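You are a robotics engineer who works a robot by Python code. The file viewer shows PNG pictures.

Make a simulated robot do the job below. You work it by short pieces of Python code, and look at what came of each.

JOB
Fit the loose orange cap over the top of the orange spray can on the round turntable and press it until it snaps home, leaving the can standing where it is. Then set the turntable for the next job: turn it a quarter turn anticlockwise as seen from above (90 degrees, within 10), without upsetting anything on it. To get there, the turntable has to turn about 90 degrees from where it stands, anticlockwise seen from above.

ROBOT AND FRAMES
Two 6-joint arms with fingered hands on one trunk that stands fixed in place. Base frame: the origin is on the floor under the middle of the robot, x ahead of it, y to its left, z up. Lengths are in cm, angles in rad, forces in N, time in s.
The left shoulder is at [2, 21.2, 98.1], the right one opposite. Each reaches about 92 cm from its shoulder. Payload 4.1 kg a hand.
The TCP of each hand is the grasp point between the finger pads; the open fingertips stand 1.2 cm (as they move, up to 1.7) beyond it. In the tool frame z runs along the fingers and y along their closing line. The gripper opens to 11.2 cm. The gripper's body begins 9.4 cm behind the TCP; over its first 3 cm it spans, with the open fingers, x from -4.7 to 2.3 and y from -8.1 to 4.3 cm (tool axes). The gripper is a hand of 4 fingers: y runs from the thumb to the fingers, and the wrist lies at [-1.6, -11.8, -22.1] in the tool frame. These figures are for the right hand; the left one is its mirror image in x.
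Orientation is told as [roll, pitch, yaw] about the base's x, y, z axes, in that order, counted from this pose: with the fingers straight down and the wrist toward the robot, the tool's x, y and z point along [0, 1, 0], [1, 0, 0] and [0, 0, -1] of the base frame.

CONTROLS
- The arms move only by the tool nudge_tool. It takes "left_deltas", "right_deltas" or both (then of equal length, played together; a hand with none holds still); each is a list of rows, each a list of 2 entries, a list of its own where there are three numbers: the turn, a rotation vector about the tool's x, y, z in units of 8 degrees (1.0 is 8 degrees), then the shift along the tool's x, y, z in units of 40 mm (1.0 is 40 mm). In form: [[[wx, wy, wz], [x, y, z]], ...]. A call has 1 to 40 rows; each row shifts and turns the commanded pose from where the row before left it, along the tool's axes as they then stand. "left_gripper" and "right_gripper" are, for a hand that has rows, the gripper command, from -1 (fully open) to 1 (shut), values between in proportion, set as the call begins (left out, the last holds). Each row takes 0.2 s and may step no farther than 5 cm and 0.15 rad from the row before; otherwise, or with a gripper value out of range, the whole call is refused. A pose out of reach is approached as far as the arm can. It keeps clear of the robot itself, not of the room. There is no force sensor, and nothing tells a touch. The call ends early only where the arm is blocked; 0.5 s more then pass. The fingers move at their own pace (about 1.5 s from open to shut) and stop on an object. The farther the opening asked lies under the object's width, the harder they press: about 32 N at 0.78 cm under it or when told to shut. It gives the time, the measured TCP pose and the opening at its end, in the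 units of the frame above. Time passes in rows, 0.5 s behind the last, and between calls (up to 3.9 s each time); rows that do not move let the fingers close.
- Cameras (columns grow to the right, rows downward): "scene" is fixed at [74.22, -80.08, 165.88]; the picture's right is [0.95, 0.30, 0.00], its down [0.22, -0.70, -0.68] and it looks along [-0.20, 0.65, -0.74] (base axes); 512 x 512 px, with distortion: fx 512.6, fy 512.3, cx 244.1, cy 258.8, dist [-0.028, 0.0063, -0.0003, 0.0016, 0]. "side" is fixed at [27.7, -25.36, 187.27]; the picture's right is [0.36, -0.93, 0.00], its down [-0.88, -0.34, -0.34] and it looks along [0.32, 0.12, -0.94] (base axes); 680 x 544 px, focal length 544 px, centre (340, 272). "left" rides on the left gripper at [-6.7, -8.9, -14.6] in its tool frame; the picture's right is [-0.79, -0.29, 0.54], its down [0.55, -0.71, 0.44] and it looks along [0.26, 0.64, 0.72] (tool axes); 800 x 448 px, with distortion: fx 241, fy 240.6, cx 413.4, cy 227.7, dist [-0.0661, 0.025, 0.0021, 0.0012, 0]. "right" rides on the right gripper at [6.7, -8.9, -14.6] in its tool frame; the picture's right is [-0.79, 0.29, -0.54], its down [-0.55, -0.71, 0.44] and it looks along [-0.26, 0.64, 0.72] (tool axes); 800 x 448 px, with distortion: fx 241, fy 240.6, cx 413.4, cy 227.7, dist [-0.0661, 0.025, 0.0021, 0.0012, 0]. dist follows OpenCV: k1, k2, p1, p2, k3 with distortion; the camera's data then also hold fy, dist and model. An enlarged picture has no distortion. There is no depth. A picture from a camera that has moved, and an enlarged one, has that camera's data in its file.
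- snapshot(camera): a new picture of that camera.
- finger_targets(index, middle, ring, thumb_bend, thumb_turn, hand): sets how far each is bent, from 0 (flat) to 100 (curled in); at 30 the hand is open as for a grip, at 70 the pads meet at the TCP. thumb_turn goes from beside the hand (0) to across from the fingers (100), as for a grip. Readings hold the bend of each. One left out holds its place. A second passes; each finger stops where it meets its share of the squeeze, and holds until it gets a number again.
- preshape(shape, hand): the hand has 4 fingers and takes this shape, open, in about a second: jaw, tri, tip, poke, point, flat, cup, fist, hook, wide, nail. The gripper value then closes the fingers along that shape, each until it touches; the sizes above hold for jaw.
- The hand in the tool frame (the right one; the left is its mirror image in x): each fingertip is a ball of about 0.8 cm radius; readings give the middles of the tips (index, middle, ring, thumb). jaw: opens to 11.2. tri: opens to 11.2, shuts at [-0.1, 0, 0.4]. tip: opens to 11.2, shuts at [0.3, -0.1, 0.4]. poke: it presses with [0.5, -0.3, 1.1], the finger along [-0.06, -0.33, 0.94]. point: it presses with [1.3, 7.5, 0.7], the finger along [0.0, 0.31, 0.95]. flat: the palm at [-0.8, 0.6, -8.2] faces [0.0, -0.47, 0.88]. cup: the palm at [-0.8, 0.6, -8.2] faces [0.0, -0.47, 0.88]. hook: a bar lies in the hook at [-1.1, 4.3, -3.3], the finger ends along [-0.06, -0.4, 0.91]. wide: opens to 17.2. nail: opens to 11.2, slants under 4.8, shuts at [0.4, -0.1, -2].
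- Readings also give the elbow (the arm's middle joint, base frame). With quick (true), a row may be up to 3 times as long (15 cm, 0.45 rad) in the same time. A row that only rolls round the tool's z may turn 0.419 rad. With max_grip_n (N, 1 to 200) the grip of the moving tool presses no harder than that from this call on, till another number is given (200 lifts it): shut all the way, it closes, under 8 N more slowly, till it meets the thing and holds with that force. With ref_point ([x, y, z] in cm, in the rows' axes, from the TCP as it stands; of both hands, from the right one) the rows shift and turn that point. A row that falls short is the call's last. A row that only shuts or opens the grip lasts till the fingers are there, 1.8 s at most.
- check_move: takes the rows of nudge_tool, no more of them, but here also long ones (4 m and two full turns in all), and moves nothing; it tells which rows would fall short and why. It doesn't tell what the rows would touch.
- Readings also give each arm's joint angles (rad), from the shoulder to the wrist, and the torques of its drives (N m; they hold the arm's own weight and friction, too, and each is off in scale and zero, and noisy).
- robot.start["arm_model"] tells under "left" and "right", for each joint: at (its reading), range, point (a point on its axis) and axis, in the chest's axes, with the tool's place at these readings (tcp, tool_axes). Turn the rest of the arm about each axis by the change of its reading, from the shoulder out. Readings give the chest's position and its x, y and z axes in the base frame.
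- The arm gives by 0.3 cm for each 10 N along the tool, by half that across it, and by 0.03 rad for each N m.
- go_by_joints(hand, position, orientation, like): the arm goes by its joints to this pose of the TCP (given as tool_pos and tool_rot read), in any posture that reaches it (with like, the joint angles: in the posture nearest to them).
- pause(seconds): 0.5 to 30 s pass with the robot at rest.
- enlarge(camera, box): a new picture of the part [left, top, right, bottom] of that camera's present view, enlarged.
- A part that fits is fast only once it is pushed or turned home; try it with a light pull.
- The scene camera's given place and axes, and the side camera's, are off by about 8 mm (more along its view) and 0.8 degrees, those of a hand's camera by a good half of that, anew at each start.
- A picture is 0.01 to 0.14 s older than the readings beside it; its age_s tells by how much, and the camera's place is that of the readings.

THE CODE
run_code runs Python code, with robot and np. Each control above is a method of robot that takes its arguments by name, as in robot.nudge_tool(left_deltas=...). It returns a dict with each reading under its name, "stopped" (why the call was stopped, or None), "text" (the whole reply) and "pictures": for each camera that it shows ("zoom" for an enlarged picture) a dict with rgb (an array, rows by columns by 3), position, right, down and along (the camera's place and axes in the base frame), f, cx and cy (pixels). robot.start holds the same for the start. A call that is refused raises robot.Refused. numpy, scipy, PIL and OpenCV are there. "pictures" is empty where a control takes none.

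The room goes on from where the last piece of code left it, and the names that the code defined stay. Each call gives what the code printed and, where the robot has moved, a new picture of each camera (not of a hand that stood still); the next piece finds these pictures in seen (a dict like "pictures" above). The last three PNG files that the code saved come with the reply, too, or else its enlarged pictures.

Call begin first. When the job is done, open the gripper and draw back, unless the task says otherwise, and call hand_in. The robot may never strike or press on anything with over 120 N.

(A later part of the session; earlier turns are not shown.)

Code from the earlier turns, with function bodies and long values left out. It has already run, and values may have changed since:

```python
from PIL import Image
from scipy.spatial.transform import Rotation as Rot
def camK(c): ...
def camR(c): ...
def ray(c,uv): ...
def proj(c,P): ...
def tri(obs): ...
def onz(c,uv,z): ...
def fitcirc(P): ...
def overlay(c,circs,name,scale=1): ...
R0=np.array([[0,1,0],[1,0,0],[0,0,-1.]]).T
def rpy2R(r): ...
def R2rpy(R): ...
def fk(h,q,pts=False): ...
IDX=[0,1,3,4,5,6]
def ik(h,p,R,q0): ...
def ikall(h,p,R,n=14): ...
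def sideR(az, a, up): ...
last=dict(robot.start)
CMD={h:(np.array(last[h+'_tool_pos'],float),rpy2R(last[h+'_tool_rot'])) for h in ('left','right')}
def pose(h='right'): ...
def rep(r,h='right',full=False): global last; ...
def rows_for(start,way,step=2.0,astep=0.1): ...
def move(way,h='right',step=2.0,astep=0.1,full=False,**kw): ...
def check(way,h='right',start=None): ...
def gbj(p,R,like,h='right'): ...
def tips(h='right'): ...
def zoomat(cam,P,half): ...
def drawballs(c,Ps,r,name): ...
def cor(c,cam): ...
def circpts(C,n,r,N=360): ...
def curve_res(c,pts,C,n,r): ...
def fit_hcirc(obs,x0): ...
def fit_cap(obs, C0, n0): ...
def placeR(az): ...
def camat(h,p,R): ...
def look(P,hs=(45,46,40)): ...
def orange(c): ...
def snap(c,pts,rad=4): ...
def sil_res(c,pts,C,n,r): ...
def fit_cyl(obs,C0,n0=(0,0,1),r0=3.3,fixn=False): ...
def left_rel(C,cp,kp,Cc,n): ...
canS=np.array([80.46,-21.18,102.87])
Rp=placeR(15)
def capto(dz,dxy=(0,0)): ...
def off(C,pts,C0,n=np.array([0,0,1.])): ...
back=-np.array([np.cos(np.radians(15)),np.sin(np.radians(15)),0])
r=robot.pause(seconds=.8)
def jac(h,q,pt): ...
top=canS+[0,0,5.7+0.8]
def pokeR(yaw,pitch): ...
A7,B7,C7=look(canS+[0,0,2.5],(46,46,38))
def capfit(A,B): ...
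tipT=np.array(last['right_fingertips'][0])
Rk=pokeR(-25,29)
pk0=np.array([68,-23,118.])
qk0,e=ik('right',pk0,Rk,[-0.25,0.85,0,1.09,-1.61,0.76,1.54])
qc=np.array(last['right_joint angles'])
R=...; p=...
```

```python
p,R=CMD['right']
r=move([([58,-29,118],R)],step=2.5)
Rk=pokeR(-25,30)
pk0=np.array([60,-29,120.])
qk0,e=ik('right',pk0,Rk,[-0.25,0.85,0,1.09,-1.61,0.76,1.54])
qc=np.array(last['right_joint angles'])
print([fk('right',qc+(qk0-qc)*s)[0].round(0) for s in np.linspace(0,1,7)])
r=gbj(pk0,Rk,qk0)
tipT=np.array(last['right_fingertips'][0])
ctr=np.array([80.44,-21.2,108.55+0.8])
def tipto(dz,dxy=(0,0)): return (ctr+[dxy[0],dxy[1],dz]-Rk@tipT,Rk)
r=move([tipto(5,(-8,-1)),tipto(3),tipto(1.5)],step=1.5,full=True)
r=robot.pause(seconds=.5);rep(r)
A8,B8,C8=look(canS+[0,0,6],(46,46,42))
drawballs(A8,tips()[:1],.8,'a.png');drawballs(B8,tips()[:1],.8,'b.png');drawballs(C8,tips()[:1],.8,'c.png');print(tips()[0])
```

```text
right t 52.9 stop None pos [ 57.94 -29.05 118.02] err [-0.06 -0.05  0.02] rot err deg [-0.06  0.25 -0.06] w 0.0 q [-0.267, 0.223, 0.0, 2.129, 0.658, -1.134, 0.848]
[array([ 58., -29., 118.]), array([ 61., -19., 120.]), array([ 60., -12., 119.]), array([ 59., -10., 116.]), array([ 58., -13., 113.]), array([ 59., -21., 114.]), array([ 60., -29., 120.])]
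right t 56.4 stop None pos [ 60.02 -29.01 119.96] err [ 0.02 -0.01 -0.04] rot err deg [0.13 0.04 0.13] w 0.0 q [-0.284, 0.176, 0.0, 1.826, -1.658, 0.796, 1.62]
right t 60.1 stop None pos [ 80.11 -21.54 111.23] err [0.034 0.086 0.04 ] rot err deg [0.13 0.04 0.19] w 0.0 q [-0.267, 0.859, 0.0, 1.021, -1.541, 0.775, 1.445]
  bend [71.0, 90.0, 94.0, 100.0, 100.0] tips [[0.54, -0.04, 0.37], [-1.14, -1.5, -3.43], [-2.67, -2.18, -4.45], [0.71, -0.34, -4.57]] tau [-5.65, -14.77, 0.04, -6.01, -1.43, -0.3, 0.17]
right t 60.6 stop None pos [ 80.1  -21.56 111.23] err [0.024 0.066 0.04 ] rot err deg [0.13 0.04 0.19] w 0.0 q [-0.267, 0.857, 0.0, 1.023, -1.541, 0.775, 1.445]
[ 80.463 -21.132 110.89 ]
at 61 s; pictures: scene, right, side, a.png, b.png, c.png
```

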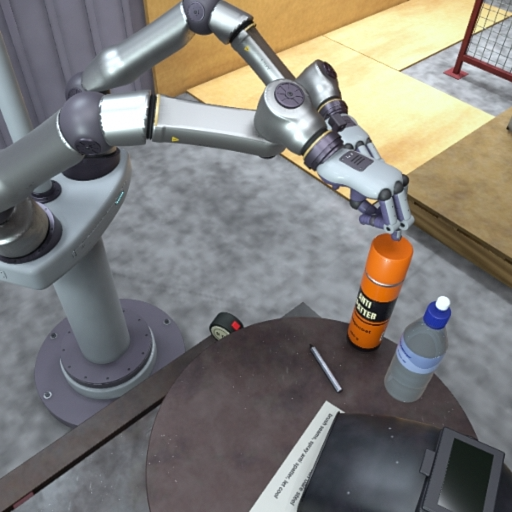

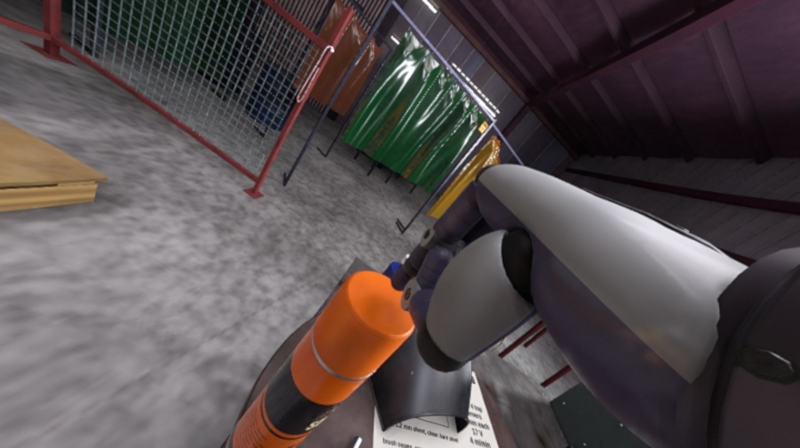

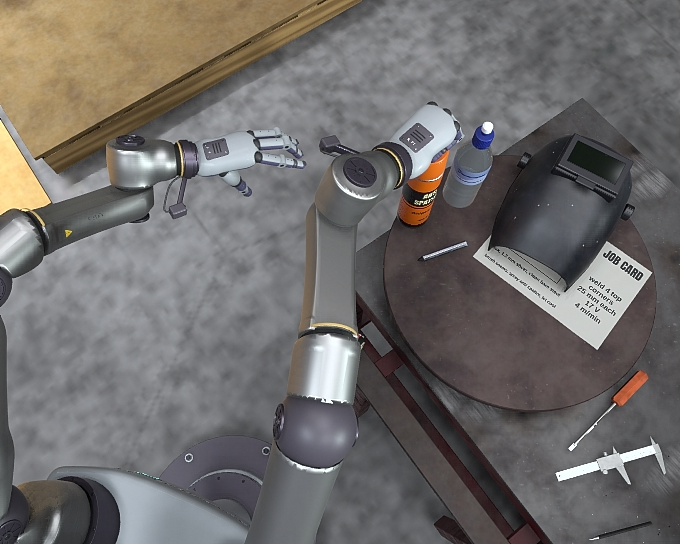

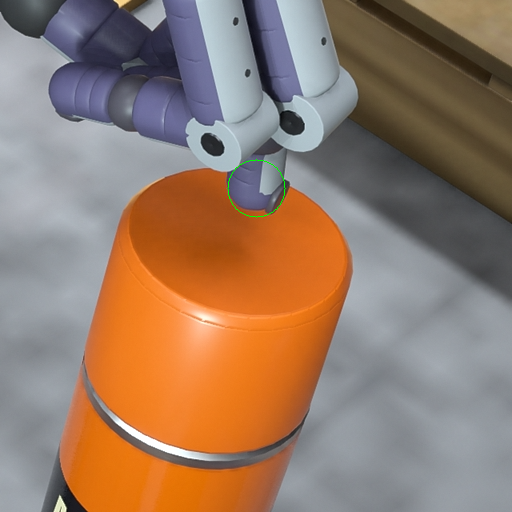

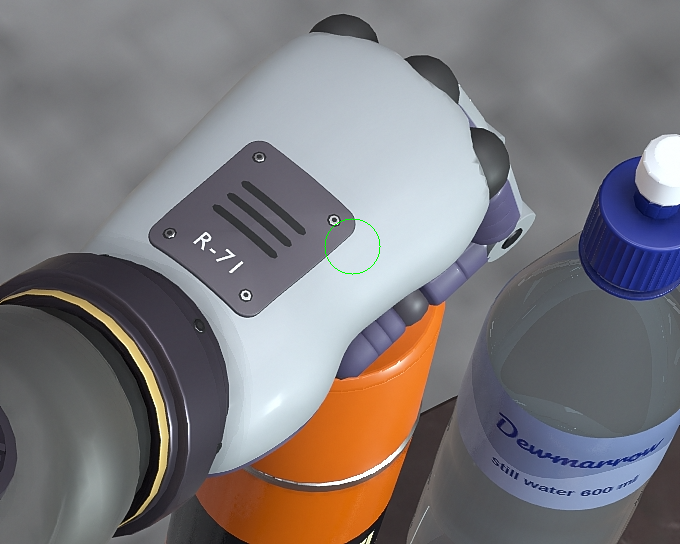

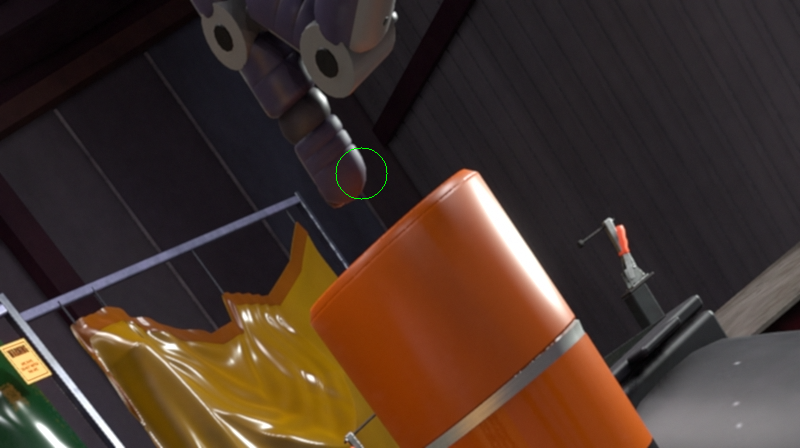

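```python
def tau(): return np.array(last['right_joint torques'])[IDX]
r=move([tipto(0.4)],step=.4)
T0=[]
for i in range(3):
    last=robot.pause(seconds=.5);T0.append(tau())
T0=np.mean(T0,0);print(T0,tips()[0])
def force(pt=None):
    J=jac('right',np.array(last['right_joint angles']),tipT if pt is None else pt)[:3]
    W=np.array([1,1,1.5,4,4,4.]);d=tau()-T0
    F=np.linalg.lstsq(J.T*W[:,None],d*W,rcond=None)[0]
    return F
def qmove(way,h='right',step=2.0,astep=.1,**kw):
    global last
    rows,P=rows_for(CMD[h],way,step,astep)
    assert len(rows)<=40
    last=robot.nudge_tool(**{h+'_deltas':rows},**kw);CMD[h]=P[-1]
    if last['stopped']: print('STOP',last['stopped'])
    return last
for dz in (0.1,-0.15,-0.4,-0.65,-0.9):
    qmove([tipto(dz)],step=.15)
    print(dz,'tip',tips()[0]-ctr,'tipT',last['right_fingertips'][0],'F on can',force().round(1),'dtau',(tau()-T0).round(2))
    if last['stopped'] or -force()[2]>22: break
A9,B9,C9=look(canS+[0,0,2.5],(46,46,38))
```

```text
right t 61.6 stop None pos [ 80.27 -21.66 110.17] err [ 0.194 -0.034  0.08 ] rot err deg [0.13 0.04 0.13] w 0.0 q [-0.253, 0.852, 0.0, 1.068, -1.588, 0.763, 1.504]
[ -5.657 -14.773  -6.42   -1.277  -0.113   0.13 ] [ 80.633 -21.212 109.85 ]
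0.1 tip [ 0.143 -0.143  0.089] tipT [0.54, -0.04, 0.37] F on can [ 0.5 -0.  -0.1] dtau [ 0.26 -0.15  0.26 -0.04 -0.07  0.04]
-0.15 tip [ 0.203 -0.033 -0.09 ] tipT [0.54, -0.04, 0.37] F on can [-0.3 -0.  -0.8] dtau [0.45 0.21 0.65 0.13 0.01 0.01]
-0.4 tip [ 0.024 -0.052 -0.088] tipT [0.54, -0.04, 0.37] F on can [-1.2 -0.  -3.4] dtau [ 1.13  1.91  1.73  0.64  0.1  -0.07]
-0.65 tip [ 0.181 -0.101 -0.062] tipT [0.57, 0.12, 0.41] F on can [-3.1 -0.1 -5.4] dtau [ 1.52  3.3   2.7   1.05  0.3  -0.17]
-0.9 tip [ 0.176 -0.023 -0.157] tipT [0.62, 0.03, 0.46] F on can [-3.6  0.5 -8.1] dtau [ 1.96  5.04  3.79  1.64  0.16 -0.21]
at 67 s; pictures: scene, right, side, 119_zoom.png, 120_zoom.png, 122_zoom.png
```

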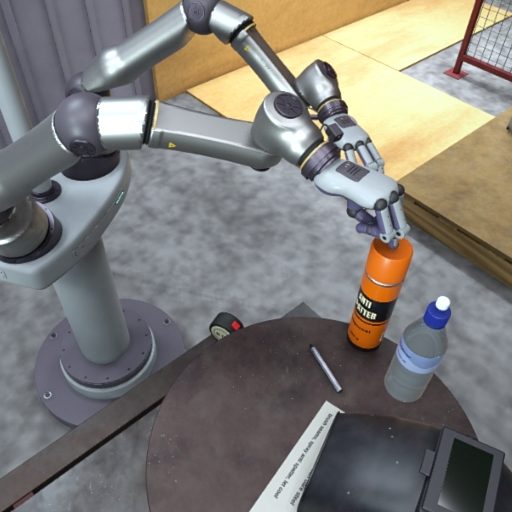

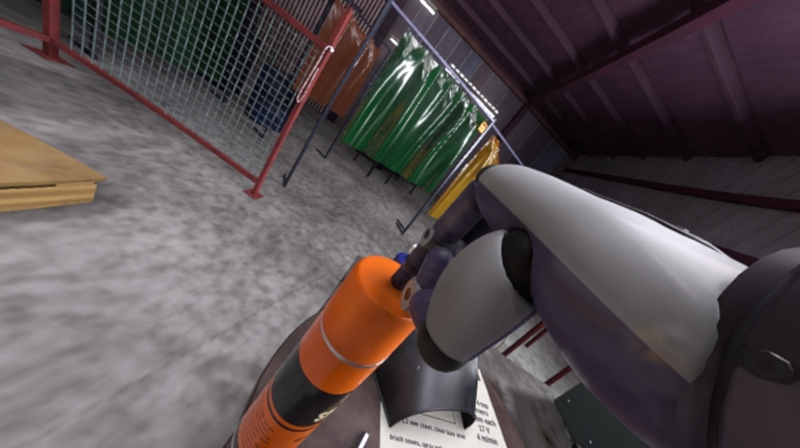

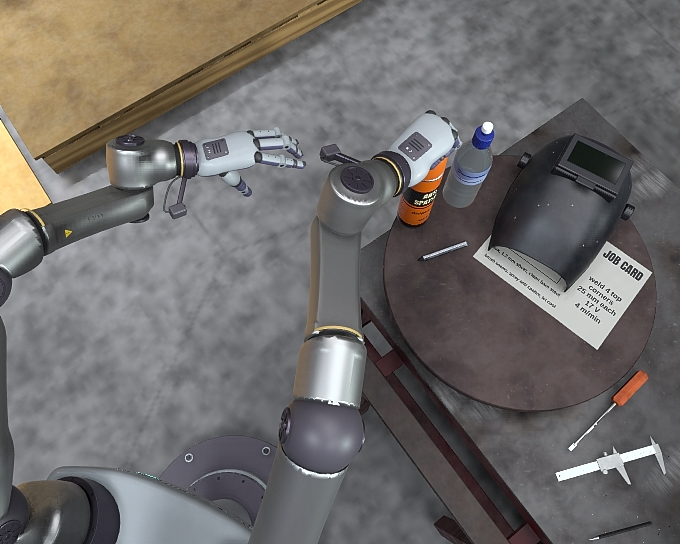

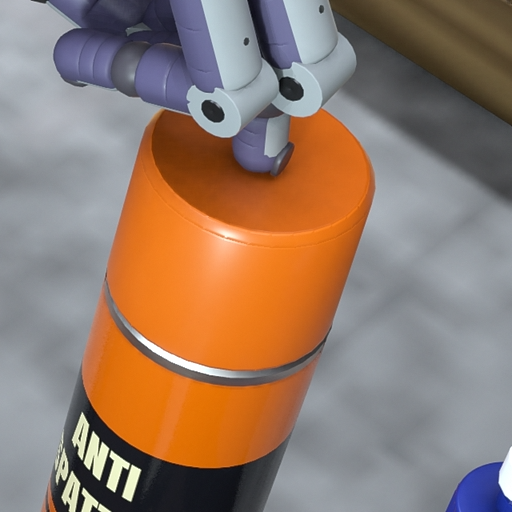

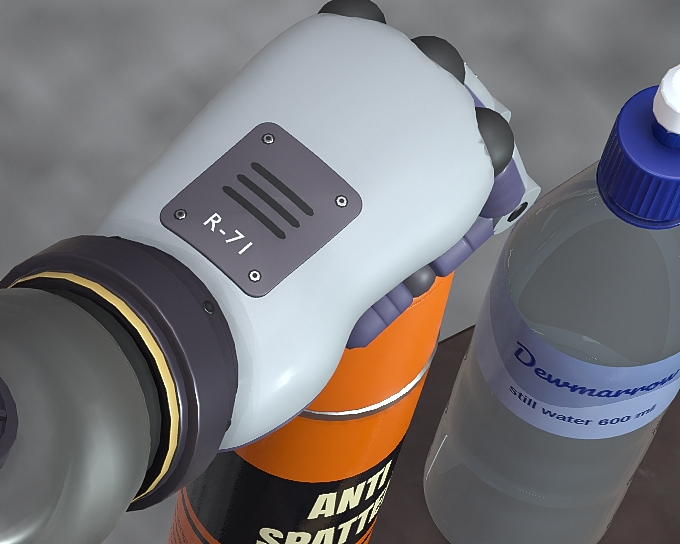

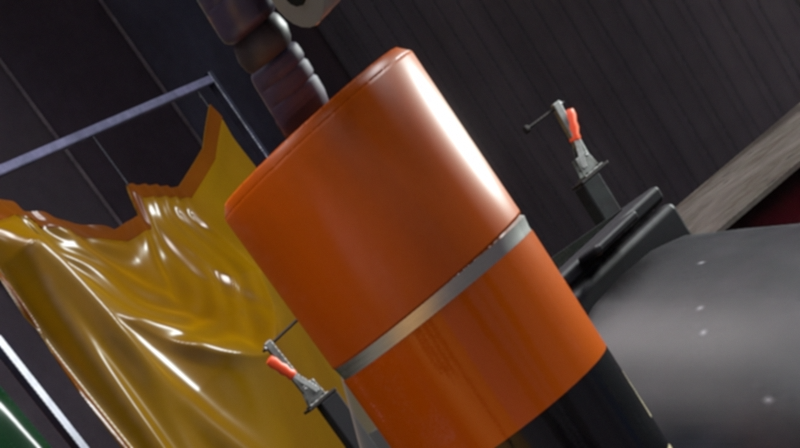

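```python
for dz in (-1.2,-1.5,-1.8,-2.1,-2.4):
    qmove([tipto(dz)],step=.15)
    d=tips()[0]-ctr
    print(dz,'tip',d,'tipT',last['right_fingertips'][0],'F on can',force().round(1),'dtau',(tau()-T0).round(2))
    if last['stopped'] or -force()[2]>30 or np.linalg.norm(d[:2]-[.15,-.05])>.4: break
A10,B10,C10=look(canS+[0,0,2.5],(46,46,38))
```

```text
-1.2 tip [ 0.178 -0.013 -0.165] tipT [0.62, 0.03, 0.46] F on can [ -4.9   1.1 -11.6] dtau [ 2.7   7.21  5.59  2.32  0.04 -0.41]
-1.5 tip [ 0.196  0.034 -0.122] tipT [0.67, 0.18, 0.48] F on can [ -5.8   1.1 -14. ] dtau [ 3.32  8.71  6.82  2.72  0.02 -0.42]
-1.8 tip [ 0.011  0.032 -0.026] tipT [0.61, 0.1, 0.31] F on can [ -7.9   1.2 -18.1] dtau [ 4.24 11.45  8.44  3.64  0.09 -0.57]
-2.1 tip [ 0.012  0.053 -0.023] tipT [0.61, 0.1, 0.31] F on can [-11.8   1.7 -21.7] dtau [ 4.82 13.6  10.62  4.36  0.15 -0.8 ]
-2.4 tip [ 0.052  0.014 -0.03 ] tipT [0.61, 0.1, 0.31] F on can [-10.4   1.4 -24.4] dtau [ 6.05 15.29 11.47  4.85 -0.03 -0.88]
at 70 s; pictures: scene, side, 129_zoom.png, 130_zoom.png, 132_zoom.png
```

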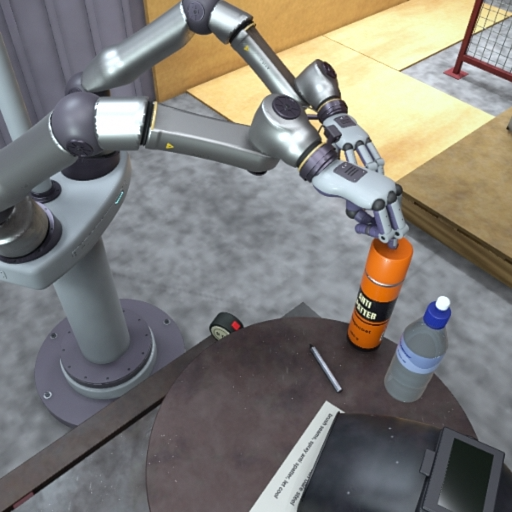

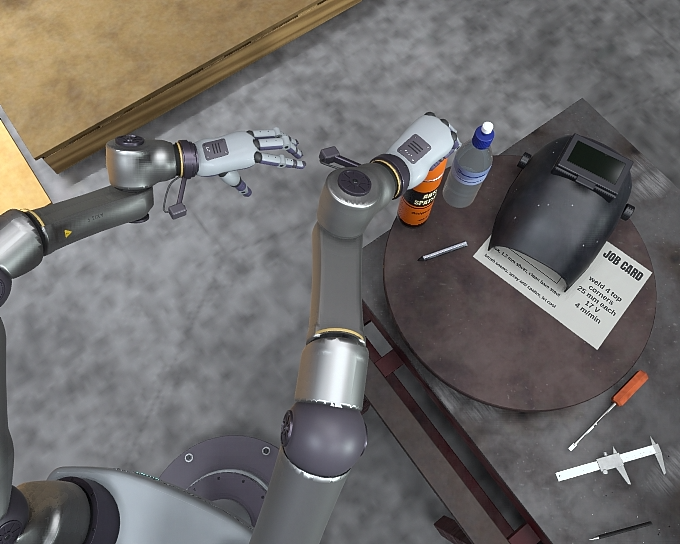

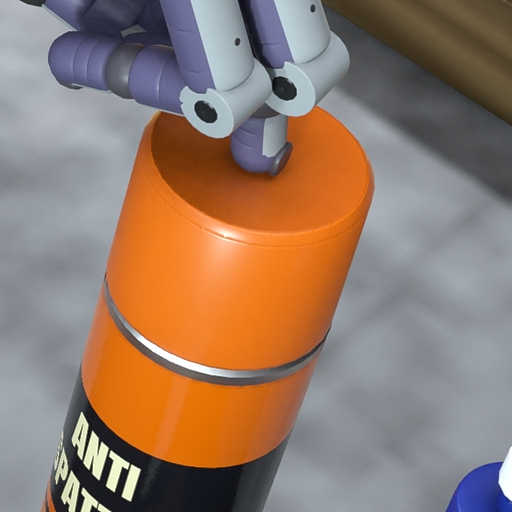

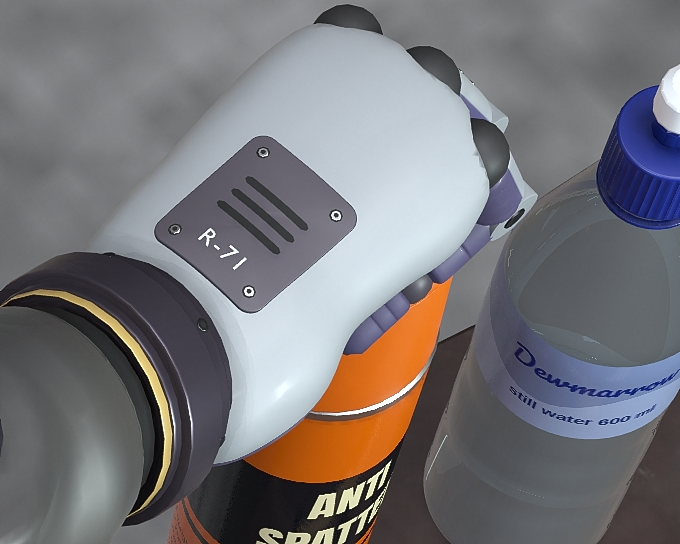

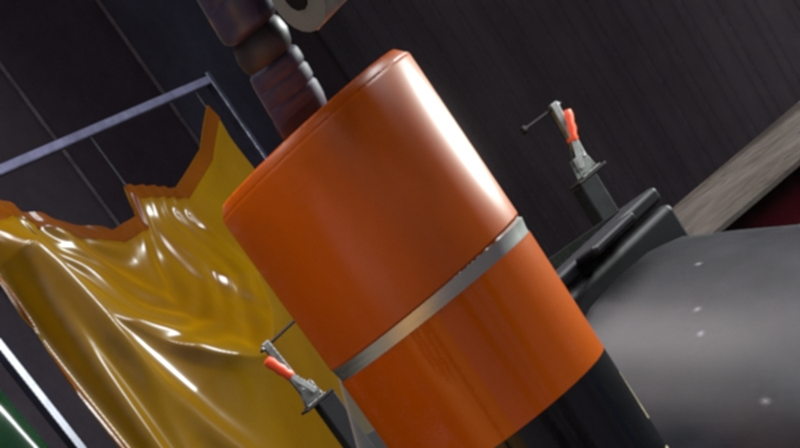

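```python
def Fz():
    J=jac('right',np.array(last['right_joint angles']),tipT)[2];d=tau()-T0
    return -(J[:4]@d[:4])/(J[:4]@J[:4])
def capseam():
    C=zoomat('scene',canS+[0,0,2.5],46);O=orange(C)
    return [int((O[330:400,x]<.2).sum()) for x in (160,230,290)],cor(C,'scene')
print(capseam()[0])
for dz in (-2.7,-3.0,-3.3,-3.6,-3.9,-4.2):
    qmove([tipto(dz)],step=.15)
    d=tips()[0]-ctr;sm=capseam()[0]
    print(dz,'tip',d,'tipT',last['right_fingertips'][0],'Fz',Fz().round(1),'seam',sm)
    if last['stopped'] or Fz()>42 or np.linalg.norm(d[:2]-[.1,0])>.4 or sm[1]<10: break
A11,B11,C11=look(canS+[0,0,2.5],(46,46,38))
```

```text
[17, 15, 13]
-2.7 tip [ 0.013  0.023 -0.048] tipT [0.61, 0.1, 0.31] Fz 25.4 seam [17, 15, 13]
-3.0 tip [ 0.131  0.034 -0.012] tipT [0.64, 0.23, 0.4] Fz 28.5 seam [17, 15, 14]
-3.3 tip [ 0.102  0.033 -0.09 ] tipT [0.64, 0.23, 0.4] Fz 31.9 seam [18, 15, 13]
-3.6 tip [ 0.072  0.044 -0.116] tipT [0.64, 0.23, 0.4] Fz 34.8 seam [18, 15, 13]
-3.9 tip [-0.006  0.182 -0.096] tipT [0.64, 0.23, 0.4] Fz 36.8 seam [17, 15, 13]
-4.2 tip [ 0.024  0.163 -0.092] tipT [0.64, 0.23, 0.4] Fz 40.1 seam [17, 15, 13]
at 75 s; pictures: scene, side, 147_zoom.png, 148_zoom.png, 150_zoom.png
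```

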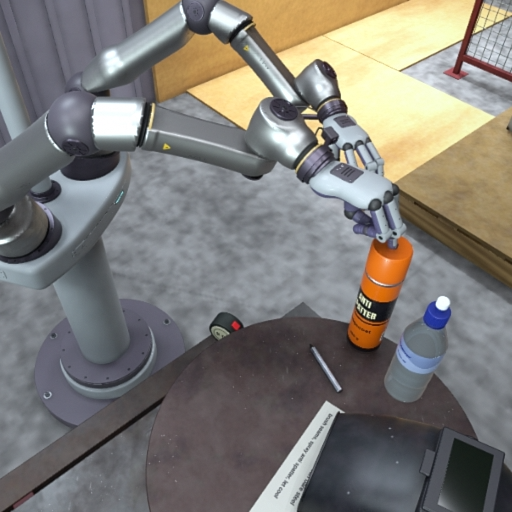

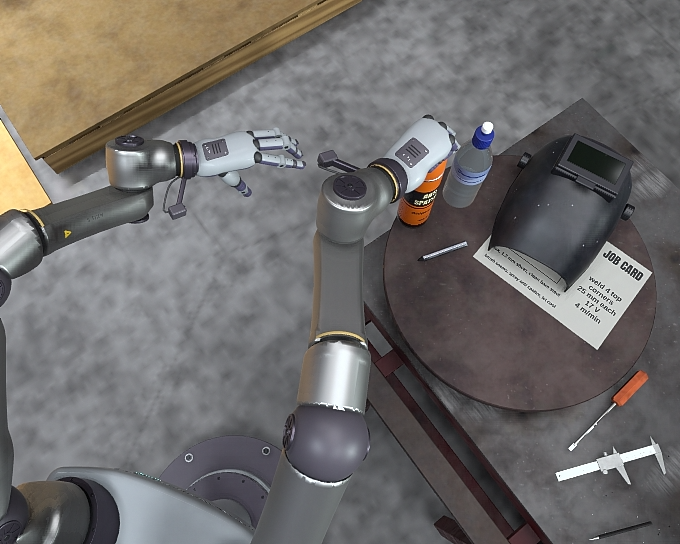

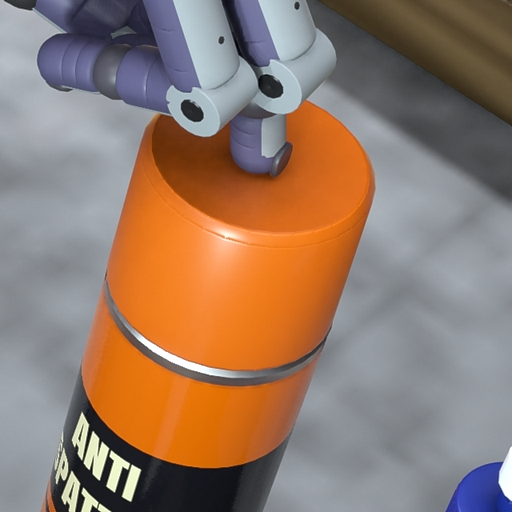

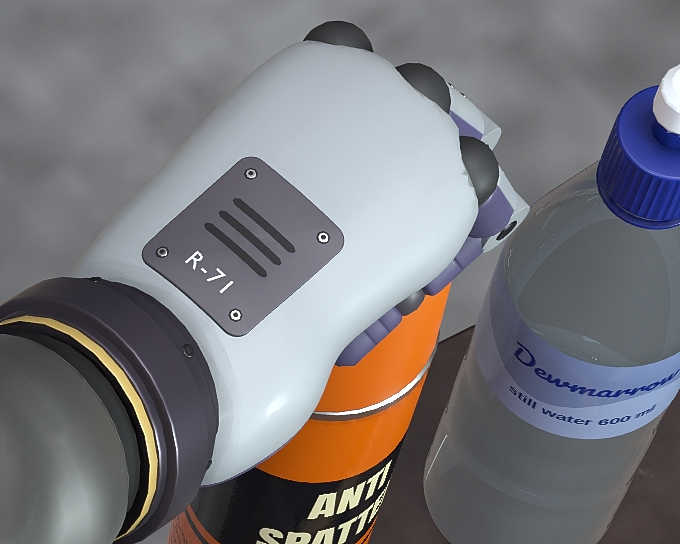

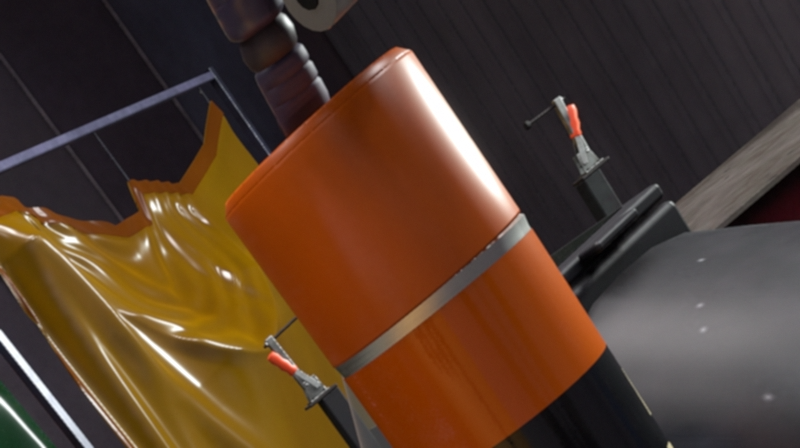

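```python
qmove([tipto(-2.0)],step=.4);print(tips()[0]-ctr,Fz())
qmove([tipto(0.8)],step=.4);print(tips()[0]-ctr,Fz())
A12,B12,C12=look(canS+[0,0,2.5],(46,46,38))
hi=np.array([0.6,-1.75])
qmove([tipto(0.8,hi),tipto(0.2,hi)],step=.5)
for dz in (-0.4,-1.0,-1.6,-2.2):
    qmove([tipto(dz,hi)],step=.2)
    d=tips()[0]-ctr;sm=capseam()[0]
    print(dz,'tip',d,'tipT',last['right_fingertips'][0],'Fz',Fz().round(1),'seam',sm)
    if last['stopped'] or Fz()>30 or np.linalg.norm(d[:2]-hi-[.1,0])>.45: break
A13,B13,C13=look(canS+[0,0,2.5],(46,46,38))
Image.fromarray(np.hstack([A12['rgb'],A13['rgb']])).save('a.png');Image.fromarray(np.hstack([B12['rgb'],B13['rgb']])).save('b.png');Image.fromarray(np.hstack([C12['rgb'][:,150:650],C13['rgb'][:,150:650]])).save('c.png')
```

```text
[-0.389 -0.006  0.045] 19.899161900351984
[-0.283  0.068  0.86 ] -0.2610196765123337
-0.4 tip [ 0.714 -1.777 -0.15 ] tipT [0.64, -0.03, 0.41] Fz 3.2 seam [17, 14, 13]
-1.0 tip [ 1.019 -1.925 -0.064] tipT [0.58, 0.3, 0.52] Fz 8.2 seam [18, 15, 13]
-1.6 tip [ 0.904 -1.824  0.102] tipT [0.63, 0.25, 0.35] Fz 13.7 seam [17, 15, 14]
-2.2 tip [ 0.865 -1.917  0.075] tipT [0.55, 0.28, 0.35] Fz 19.8 seam [17, 15, 14]
at 85 s; pictures: scene, right, side, a.png, b.png, c.png
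```

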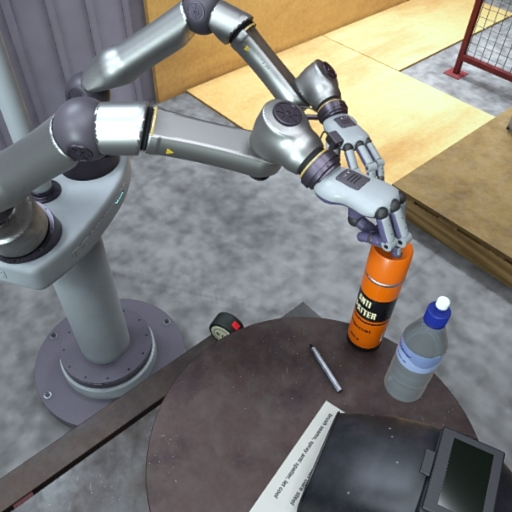

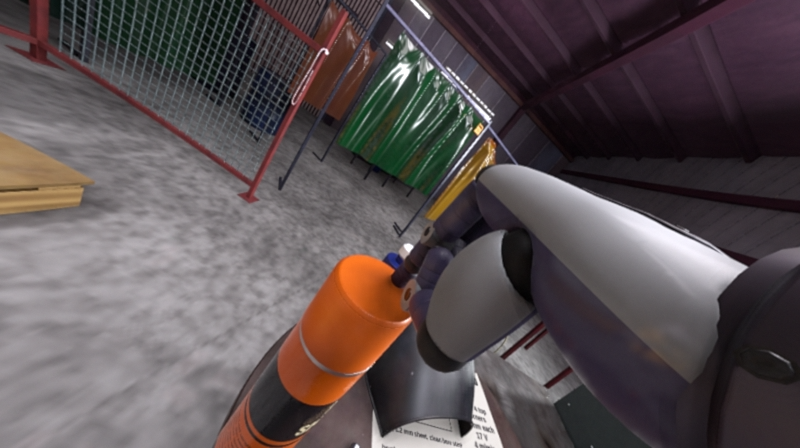

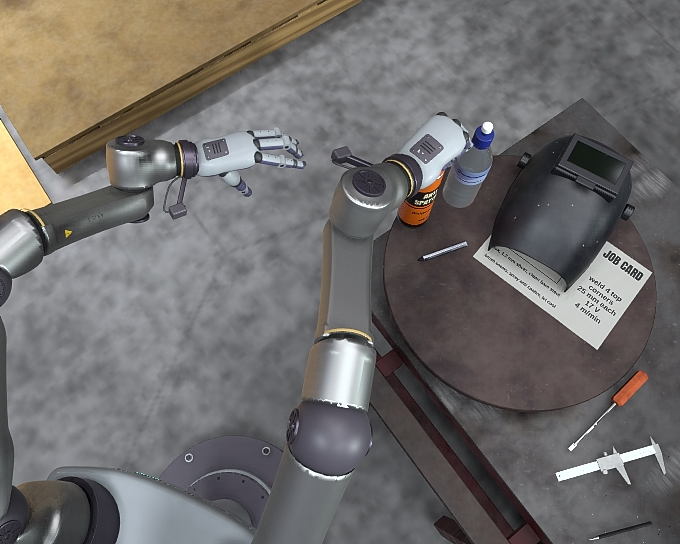

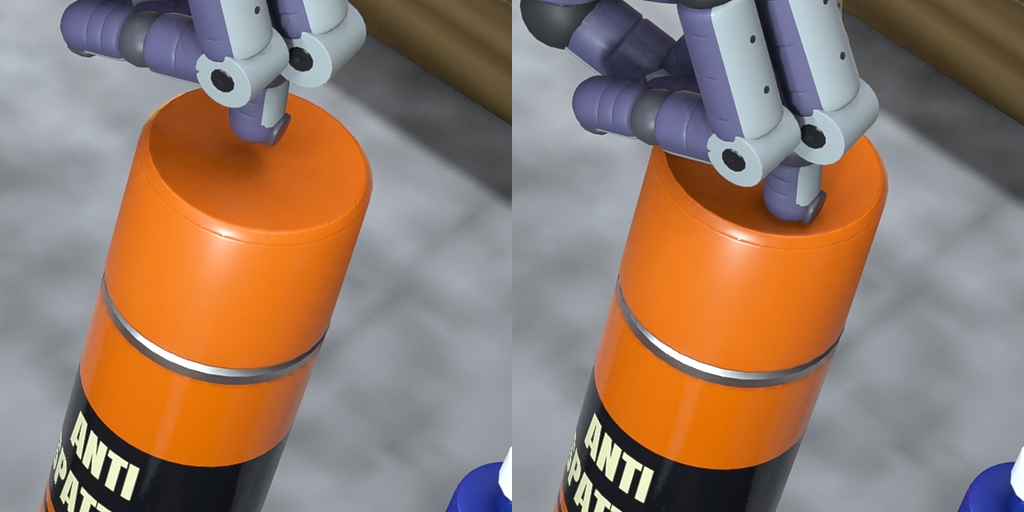

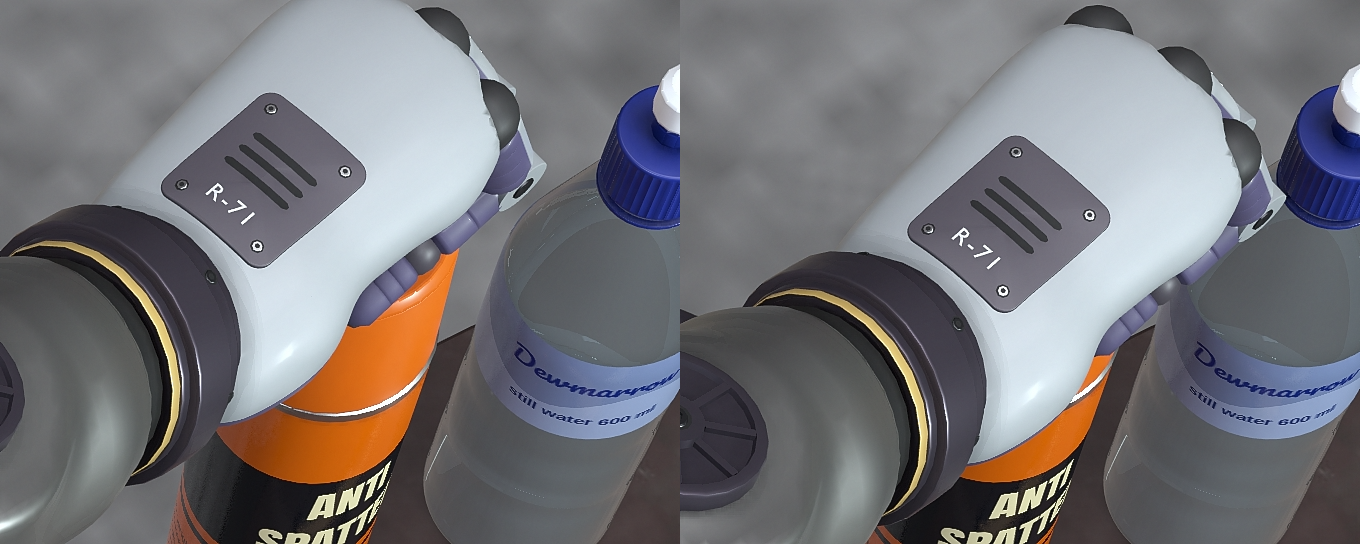

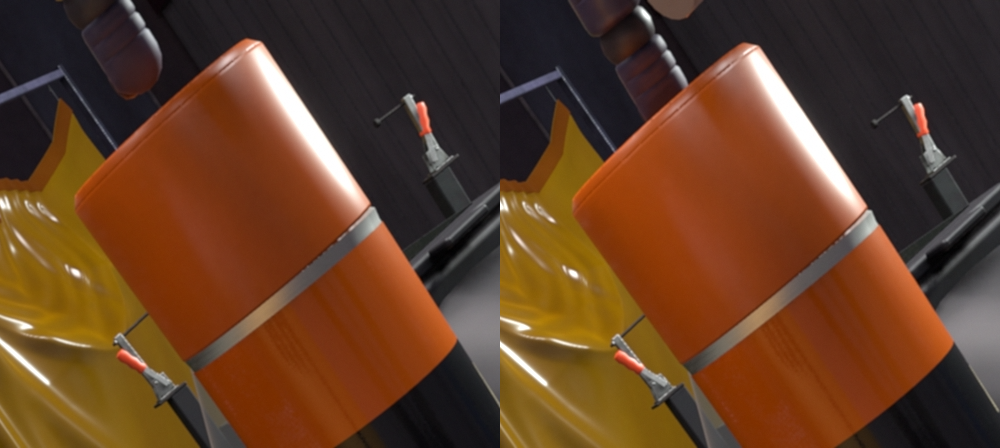

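```python
qmove([tipto(-1.0,hi+[.1,0]),tipto(0.3,hi+[.2,0]),tipto(2.5,hi)],step=.25);print(tips()[0]-ctr,Fz())
r=move([tipto(5,(-8,-2)),(pk0,Rk)],step=2)
ps=np.array([58,-29,118.])
qs,e=ik('right',ps,Rp,[-0.267,0.223,0,2.129,0.658,-1.134,0.848])
r=gbj(ps,Rp,qs)
r=robot.preshape(shape='jaw',hand='right');rep(r,full=True)
pgr=capto(0.9)[0]
r=move([(pgr+back*12+[0,0,2],Rp)],step=2.5,right_gripper=-1,full=True)
A14,B14,C14=look(canS+[0,0,2.5],(46,46,38));print(capfit(A14,B14))
```

```text
[ 0.66  -1.882  2.676] -0.502443156834637
right t 91.9 stop None pos [ 60.12 -28.94 119.84] err [ 0.12  0.06 -0.16] rot err deg [-0.12  0.09  0.11] w 0.0 q [-0.284, 0.182, 0.0, 1.827, -1.669, 0.798, 1.628]
Traceback (most recent call last):
  File "code32", line 6, in <module>
    r=gbj(ps,Rp,qs)
  File "code5", line 34, in gbj
    r=robot.go_by_joints(hand=h,position=list(map(float,p)),orientation=R2rpy(R).tolist(),like=list(map(float,like)))
Refused: it found no way there; nothing moved
at 92 s; pictures: scene, right, side
```

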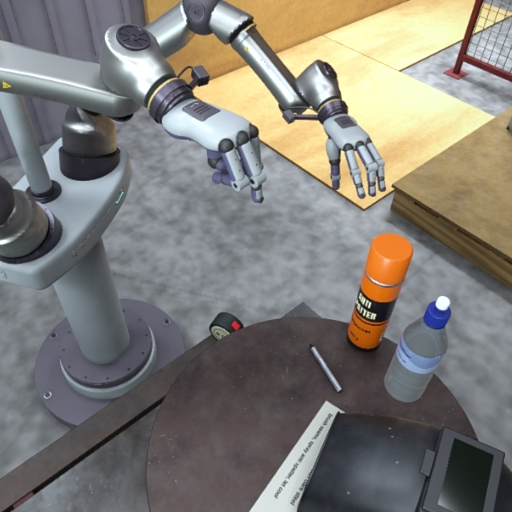

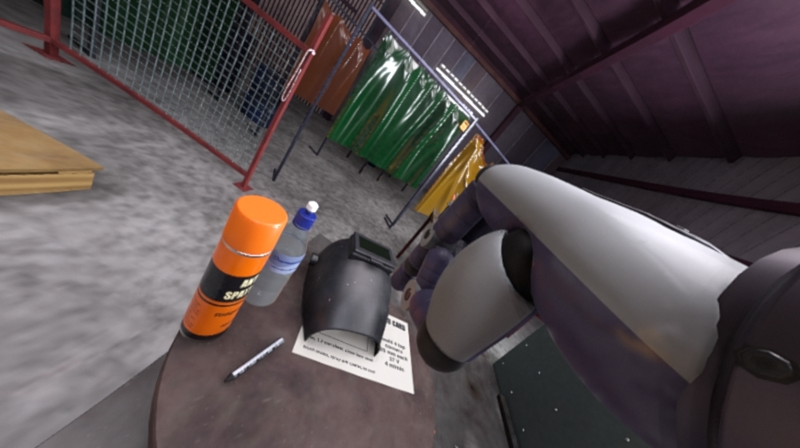

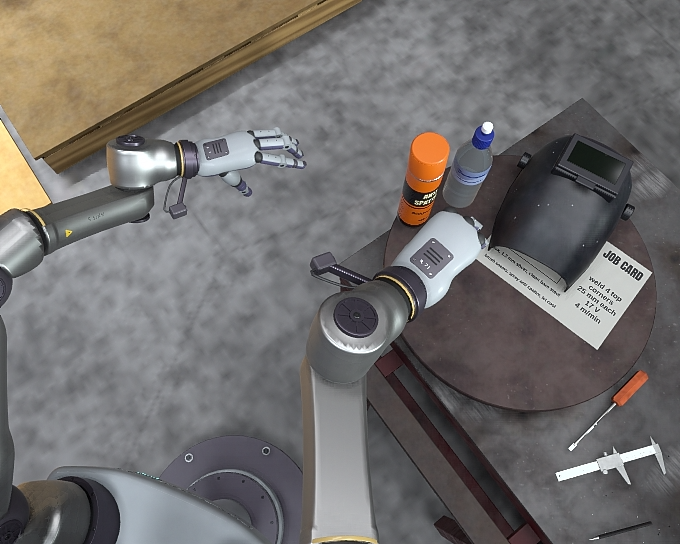

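```python
qc=np.array(last['right_joint angles']);print(qc,qs)
qm=qc+(qs-qc)*.62;qm[0]+=.2
pm,Rm=fk('right',qm);print(pm,qm)
print([fk('right',qc+(qm-qc)*s)[0].round(0) for s in np.linspace(0,1,5)],[fk('right',qm+(qs-qm)*s)[0].round(0) for s in np.linspace(0,1,5)])
r=gbj(pm,Rm,qm)
r=gbj(ps,Rp,qs)
r=robot.preshape(shape='jaw',hand='right');rep(r,full=True)
pgr=capto(0.9)[0]
r=move([(pgr+back*12+[0,0,2],Rp)],step=2.5,right_gripper=-1,full=True)
A14,B14,C14=look(canS+[0,0,2.5],(46,46,38));print(capfit(A14,B14))
```

```text
[-0.284  0.182  0.     1.827 -1.669  0.798  1.628] [-0.265  0.226  0.     2.125  0.655 -1.135  0.849]
[ 61.777 -22.275 114.104] [-0.072  0.209  0.     2.012 -0.228 -0.401  1.145]
[array([ 60., -29., 120.]), array([ 60., -24., 113.]), array([ 59., -20., 110.]), array([ 60., -19., 112.]), array([ 62., -22., 114.])] [array([ 62., -22., 114.]), array([ 62., -22., 117.]), array([ 61., -24., 118.]), array([ 60., -26., 119.]), array([ 58., -29., 118.])]
right t 94.2 stop None pos [ 61.69 -22.21 114.16] err [-0.087  0.065  0.056] rot err deg [ 0.2  -0.05  0.09] w 0.0 q [-0.07, 0.209, 0.0, 2.016, -0.239, -0.405, 1.157]
right t 96.2 stop None pos [ 58.   -28.89 117.93] err [ 0.    0.11 -0.07] rot err deg [-0.09 -0.05 -0.06] w 0.0 q [-0.265, 0.227, 0.0, 2.126, 0.656, -1.138, 0.848]
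right t 97.1 stop None pos [ 58.01 -28.9  117.93] err [ 0.01  0.1  -0.07] rot err deg [-0.09 -0.05 -0.06] w 10.56 q [-0.265, 0.227, 0.0, 2.126, 0.656, -1.136, 0.85]
  bend [31.0, 33.0, 38.0, 33.0, 97.0] tips [[1.21, 6.01, 0.48], [-1.06, 5.94, 0.45], [-3.27, 5.32, 0.22], [-0.05, -6.16, 0.27]] tau [-3.17, -7.19, 0.05, -5.02, -1.39, -1.0, -0.1]
right t 99.0 stop None pos [ 68.29 -24.27 107.82] err [-0.084  0.024  0.055] rot err deg [-0.08 -0.11 -0.06] w 10.74 q [-0.229, 0.661, 0.0, 1.866, 0.581, -1.267, 0.979]
  bend [30.0, 30.0, 30.0, 33.0, 97.0] tips [[1.28, 6.28, 0.42], [-1.09, 6.42, 0.48], [-3.42, 6.45, 0.06], [-0.01, -6.49, 0.17]] tau [-4.52, -11.96, -0.14, -4.15, -1.32, -0.99, -0.06]
(array([ 80.451, -21.098, 103.361]), array([-0.012,  0.034,  0.999]), np.float64(3.2412067259909003), array([-0.02,  0.02,  0.03, -0.03, -0.02, -0.02, -0.04, -0.03, -0.04, -0.03,  0.01,  0.01,  0.03,  0.03, -0.02,  0.01,  0.04,  0.04,  0.07,  0.08,
        0.05,  0.01]))
at 99 s; pictures: scene, right, side, 180_zoom.png, 181_zoom.png, 183_zoom.png
```

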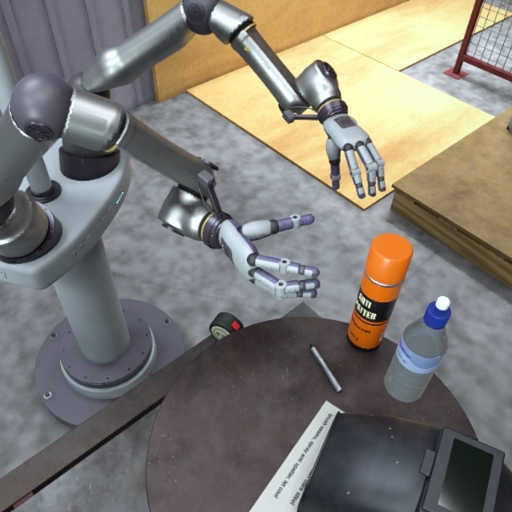

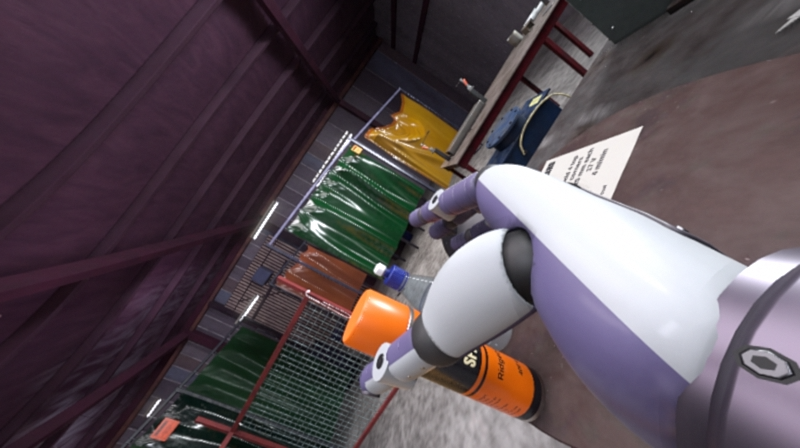

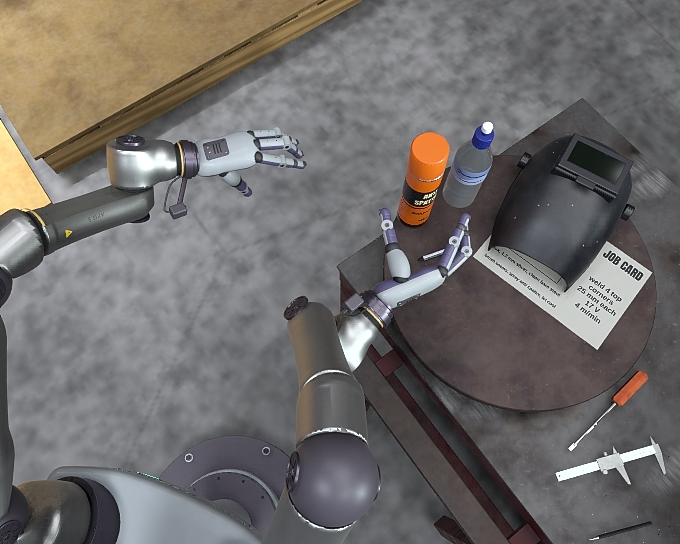

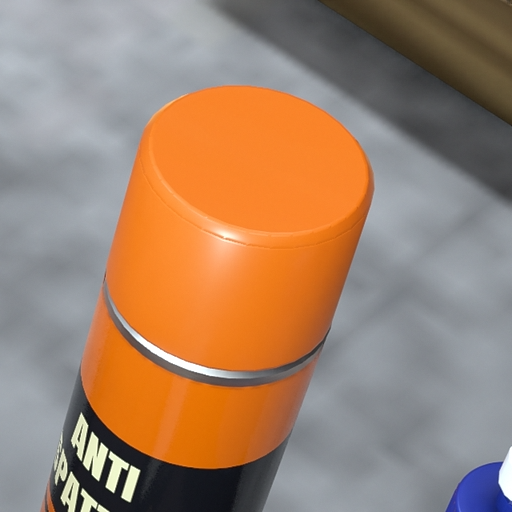

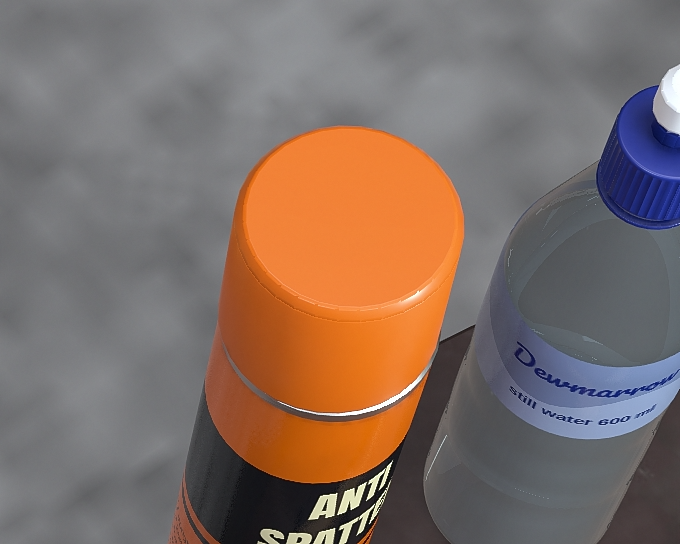

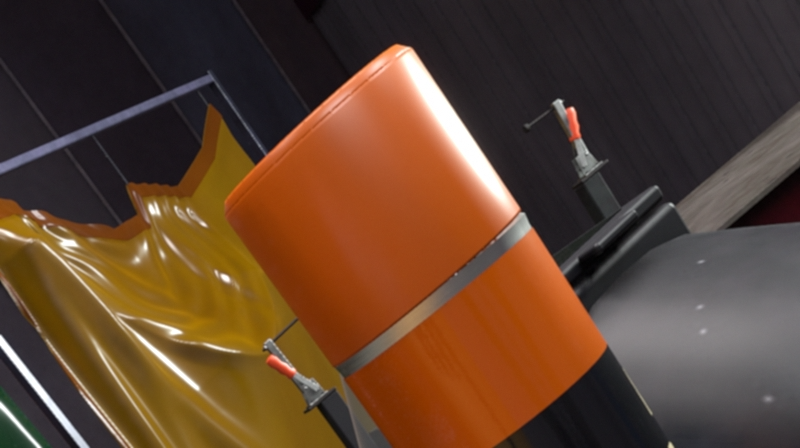

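```python
pgr=capto(0.9,(-0.05,0.2))[0]
r=move([(pgr+back*4,Rp),(pgr,Rp)],step=1.0,max_grip_n=12)
r=robot.finger_targets(index=40,middle=40,ring=28,thumb_bend=40,hand='right');rep(r,full=True)
r=robot.finger_targets(index=41,middle=41,thumb_bend=41,hand='right');rep(r,full=True)
r=robot.pause(seconds=.6);rep(r,full=True)
print((np.array([80.42,-21.0,105.8])-pose()[0])@pose()[1])
A15,B15,C15=look(canS+[0,0,2.5],(46,46,38))
```

```text
right t 102.0 stop None pos [ 79.84 -20.88 105.77] err [-0.075  0.108  0.005] rot err deg [-0.12  0.06 -0.06] w 10.74 q [-0.22, 0.941, 0.0, 1.309, 0.646, -1.035, 0.808]
right t 103.1 stop None pos [ 79.9  -20.97 105.8 ] err [-0.015  0.018  0.035] rot err deg [-0.09 -0.05 -0.06] w 10.55 q [-0.22, 0.939, 0.0, 1.311, 0.644, -1.035, 0.81]
  bend [26.0, 40.0, 28.0, 45.0, 97.0] tips [[1.21, 6.86, 0.08], [-1.14, 5.0, 0.38], [-3.39, 6.7, -0.02], [0.22, -5.08, 0.3]] tau [-5.67, -15.01, -0.26, -5.61, -1.5, -0.87, -0.04]
right t 104.3 stop None pos [ 79.9  -20.96 105.79] err [-0.015  0.028  0.025] rot err deg [-0.09 -0.05 -0.06] w 9.43 q [-0.22, 0.939, 0.0, 1.311, 0.644, -1.035, 0.81]
  bend [34.0, 41.0, 28.0, 41.0, 97.0] tips [[1.18, 5.88, 0.35], [-1.13, 4.74, 0.41], [-3.39, 6.7, -0.02], [0.2, -5.04, 0.27]] tau [-5.46, -14.76, -0.04, -5.46, -1.51, -0.9, -0.04]
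right t 104.9 stop None pos [ 79.9  -20.96 105.79] err [-0.015  0.028  0.025] rot err deg [-0.09 -0.05 -0.06] w 8.75 q [-0.22, 0.939, 0.0, 1.311, 0.644, -1.035, 0.81]
  bend [38.0, 41.0, 28.0, 41.0, 98.0] tips [[1.11, 5.19, 0.51], [-1.13, 4.74, 0.41], [-3.39, 6.7, -0.02], [0.2, -5.04, 0.27]] tau [-5.6, -14.56, -0.34, -5.5, -1.52, -0.9, -0.05]
[-0.046  0.173  0.49 ]
at 105 s; pictures: scene, right, side, 189_zoom.png, 190_zoom.png, 192_zoom.png
```

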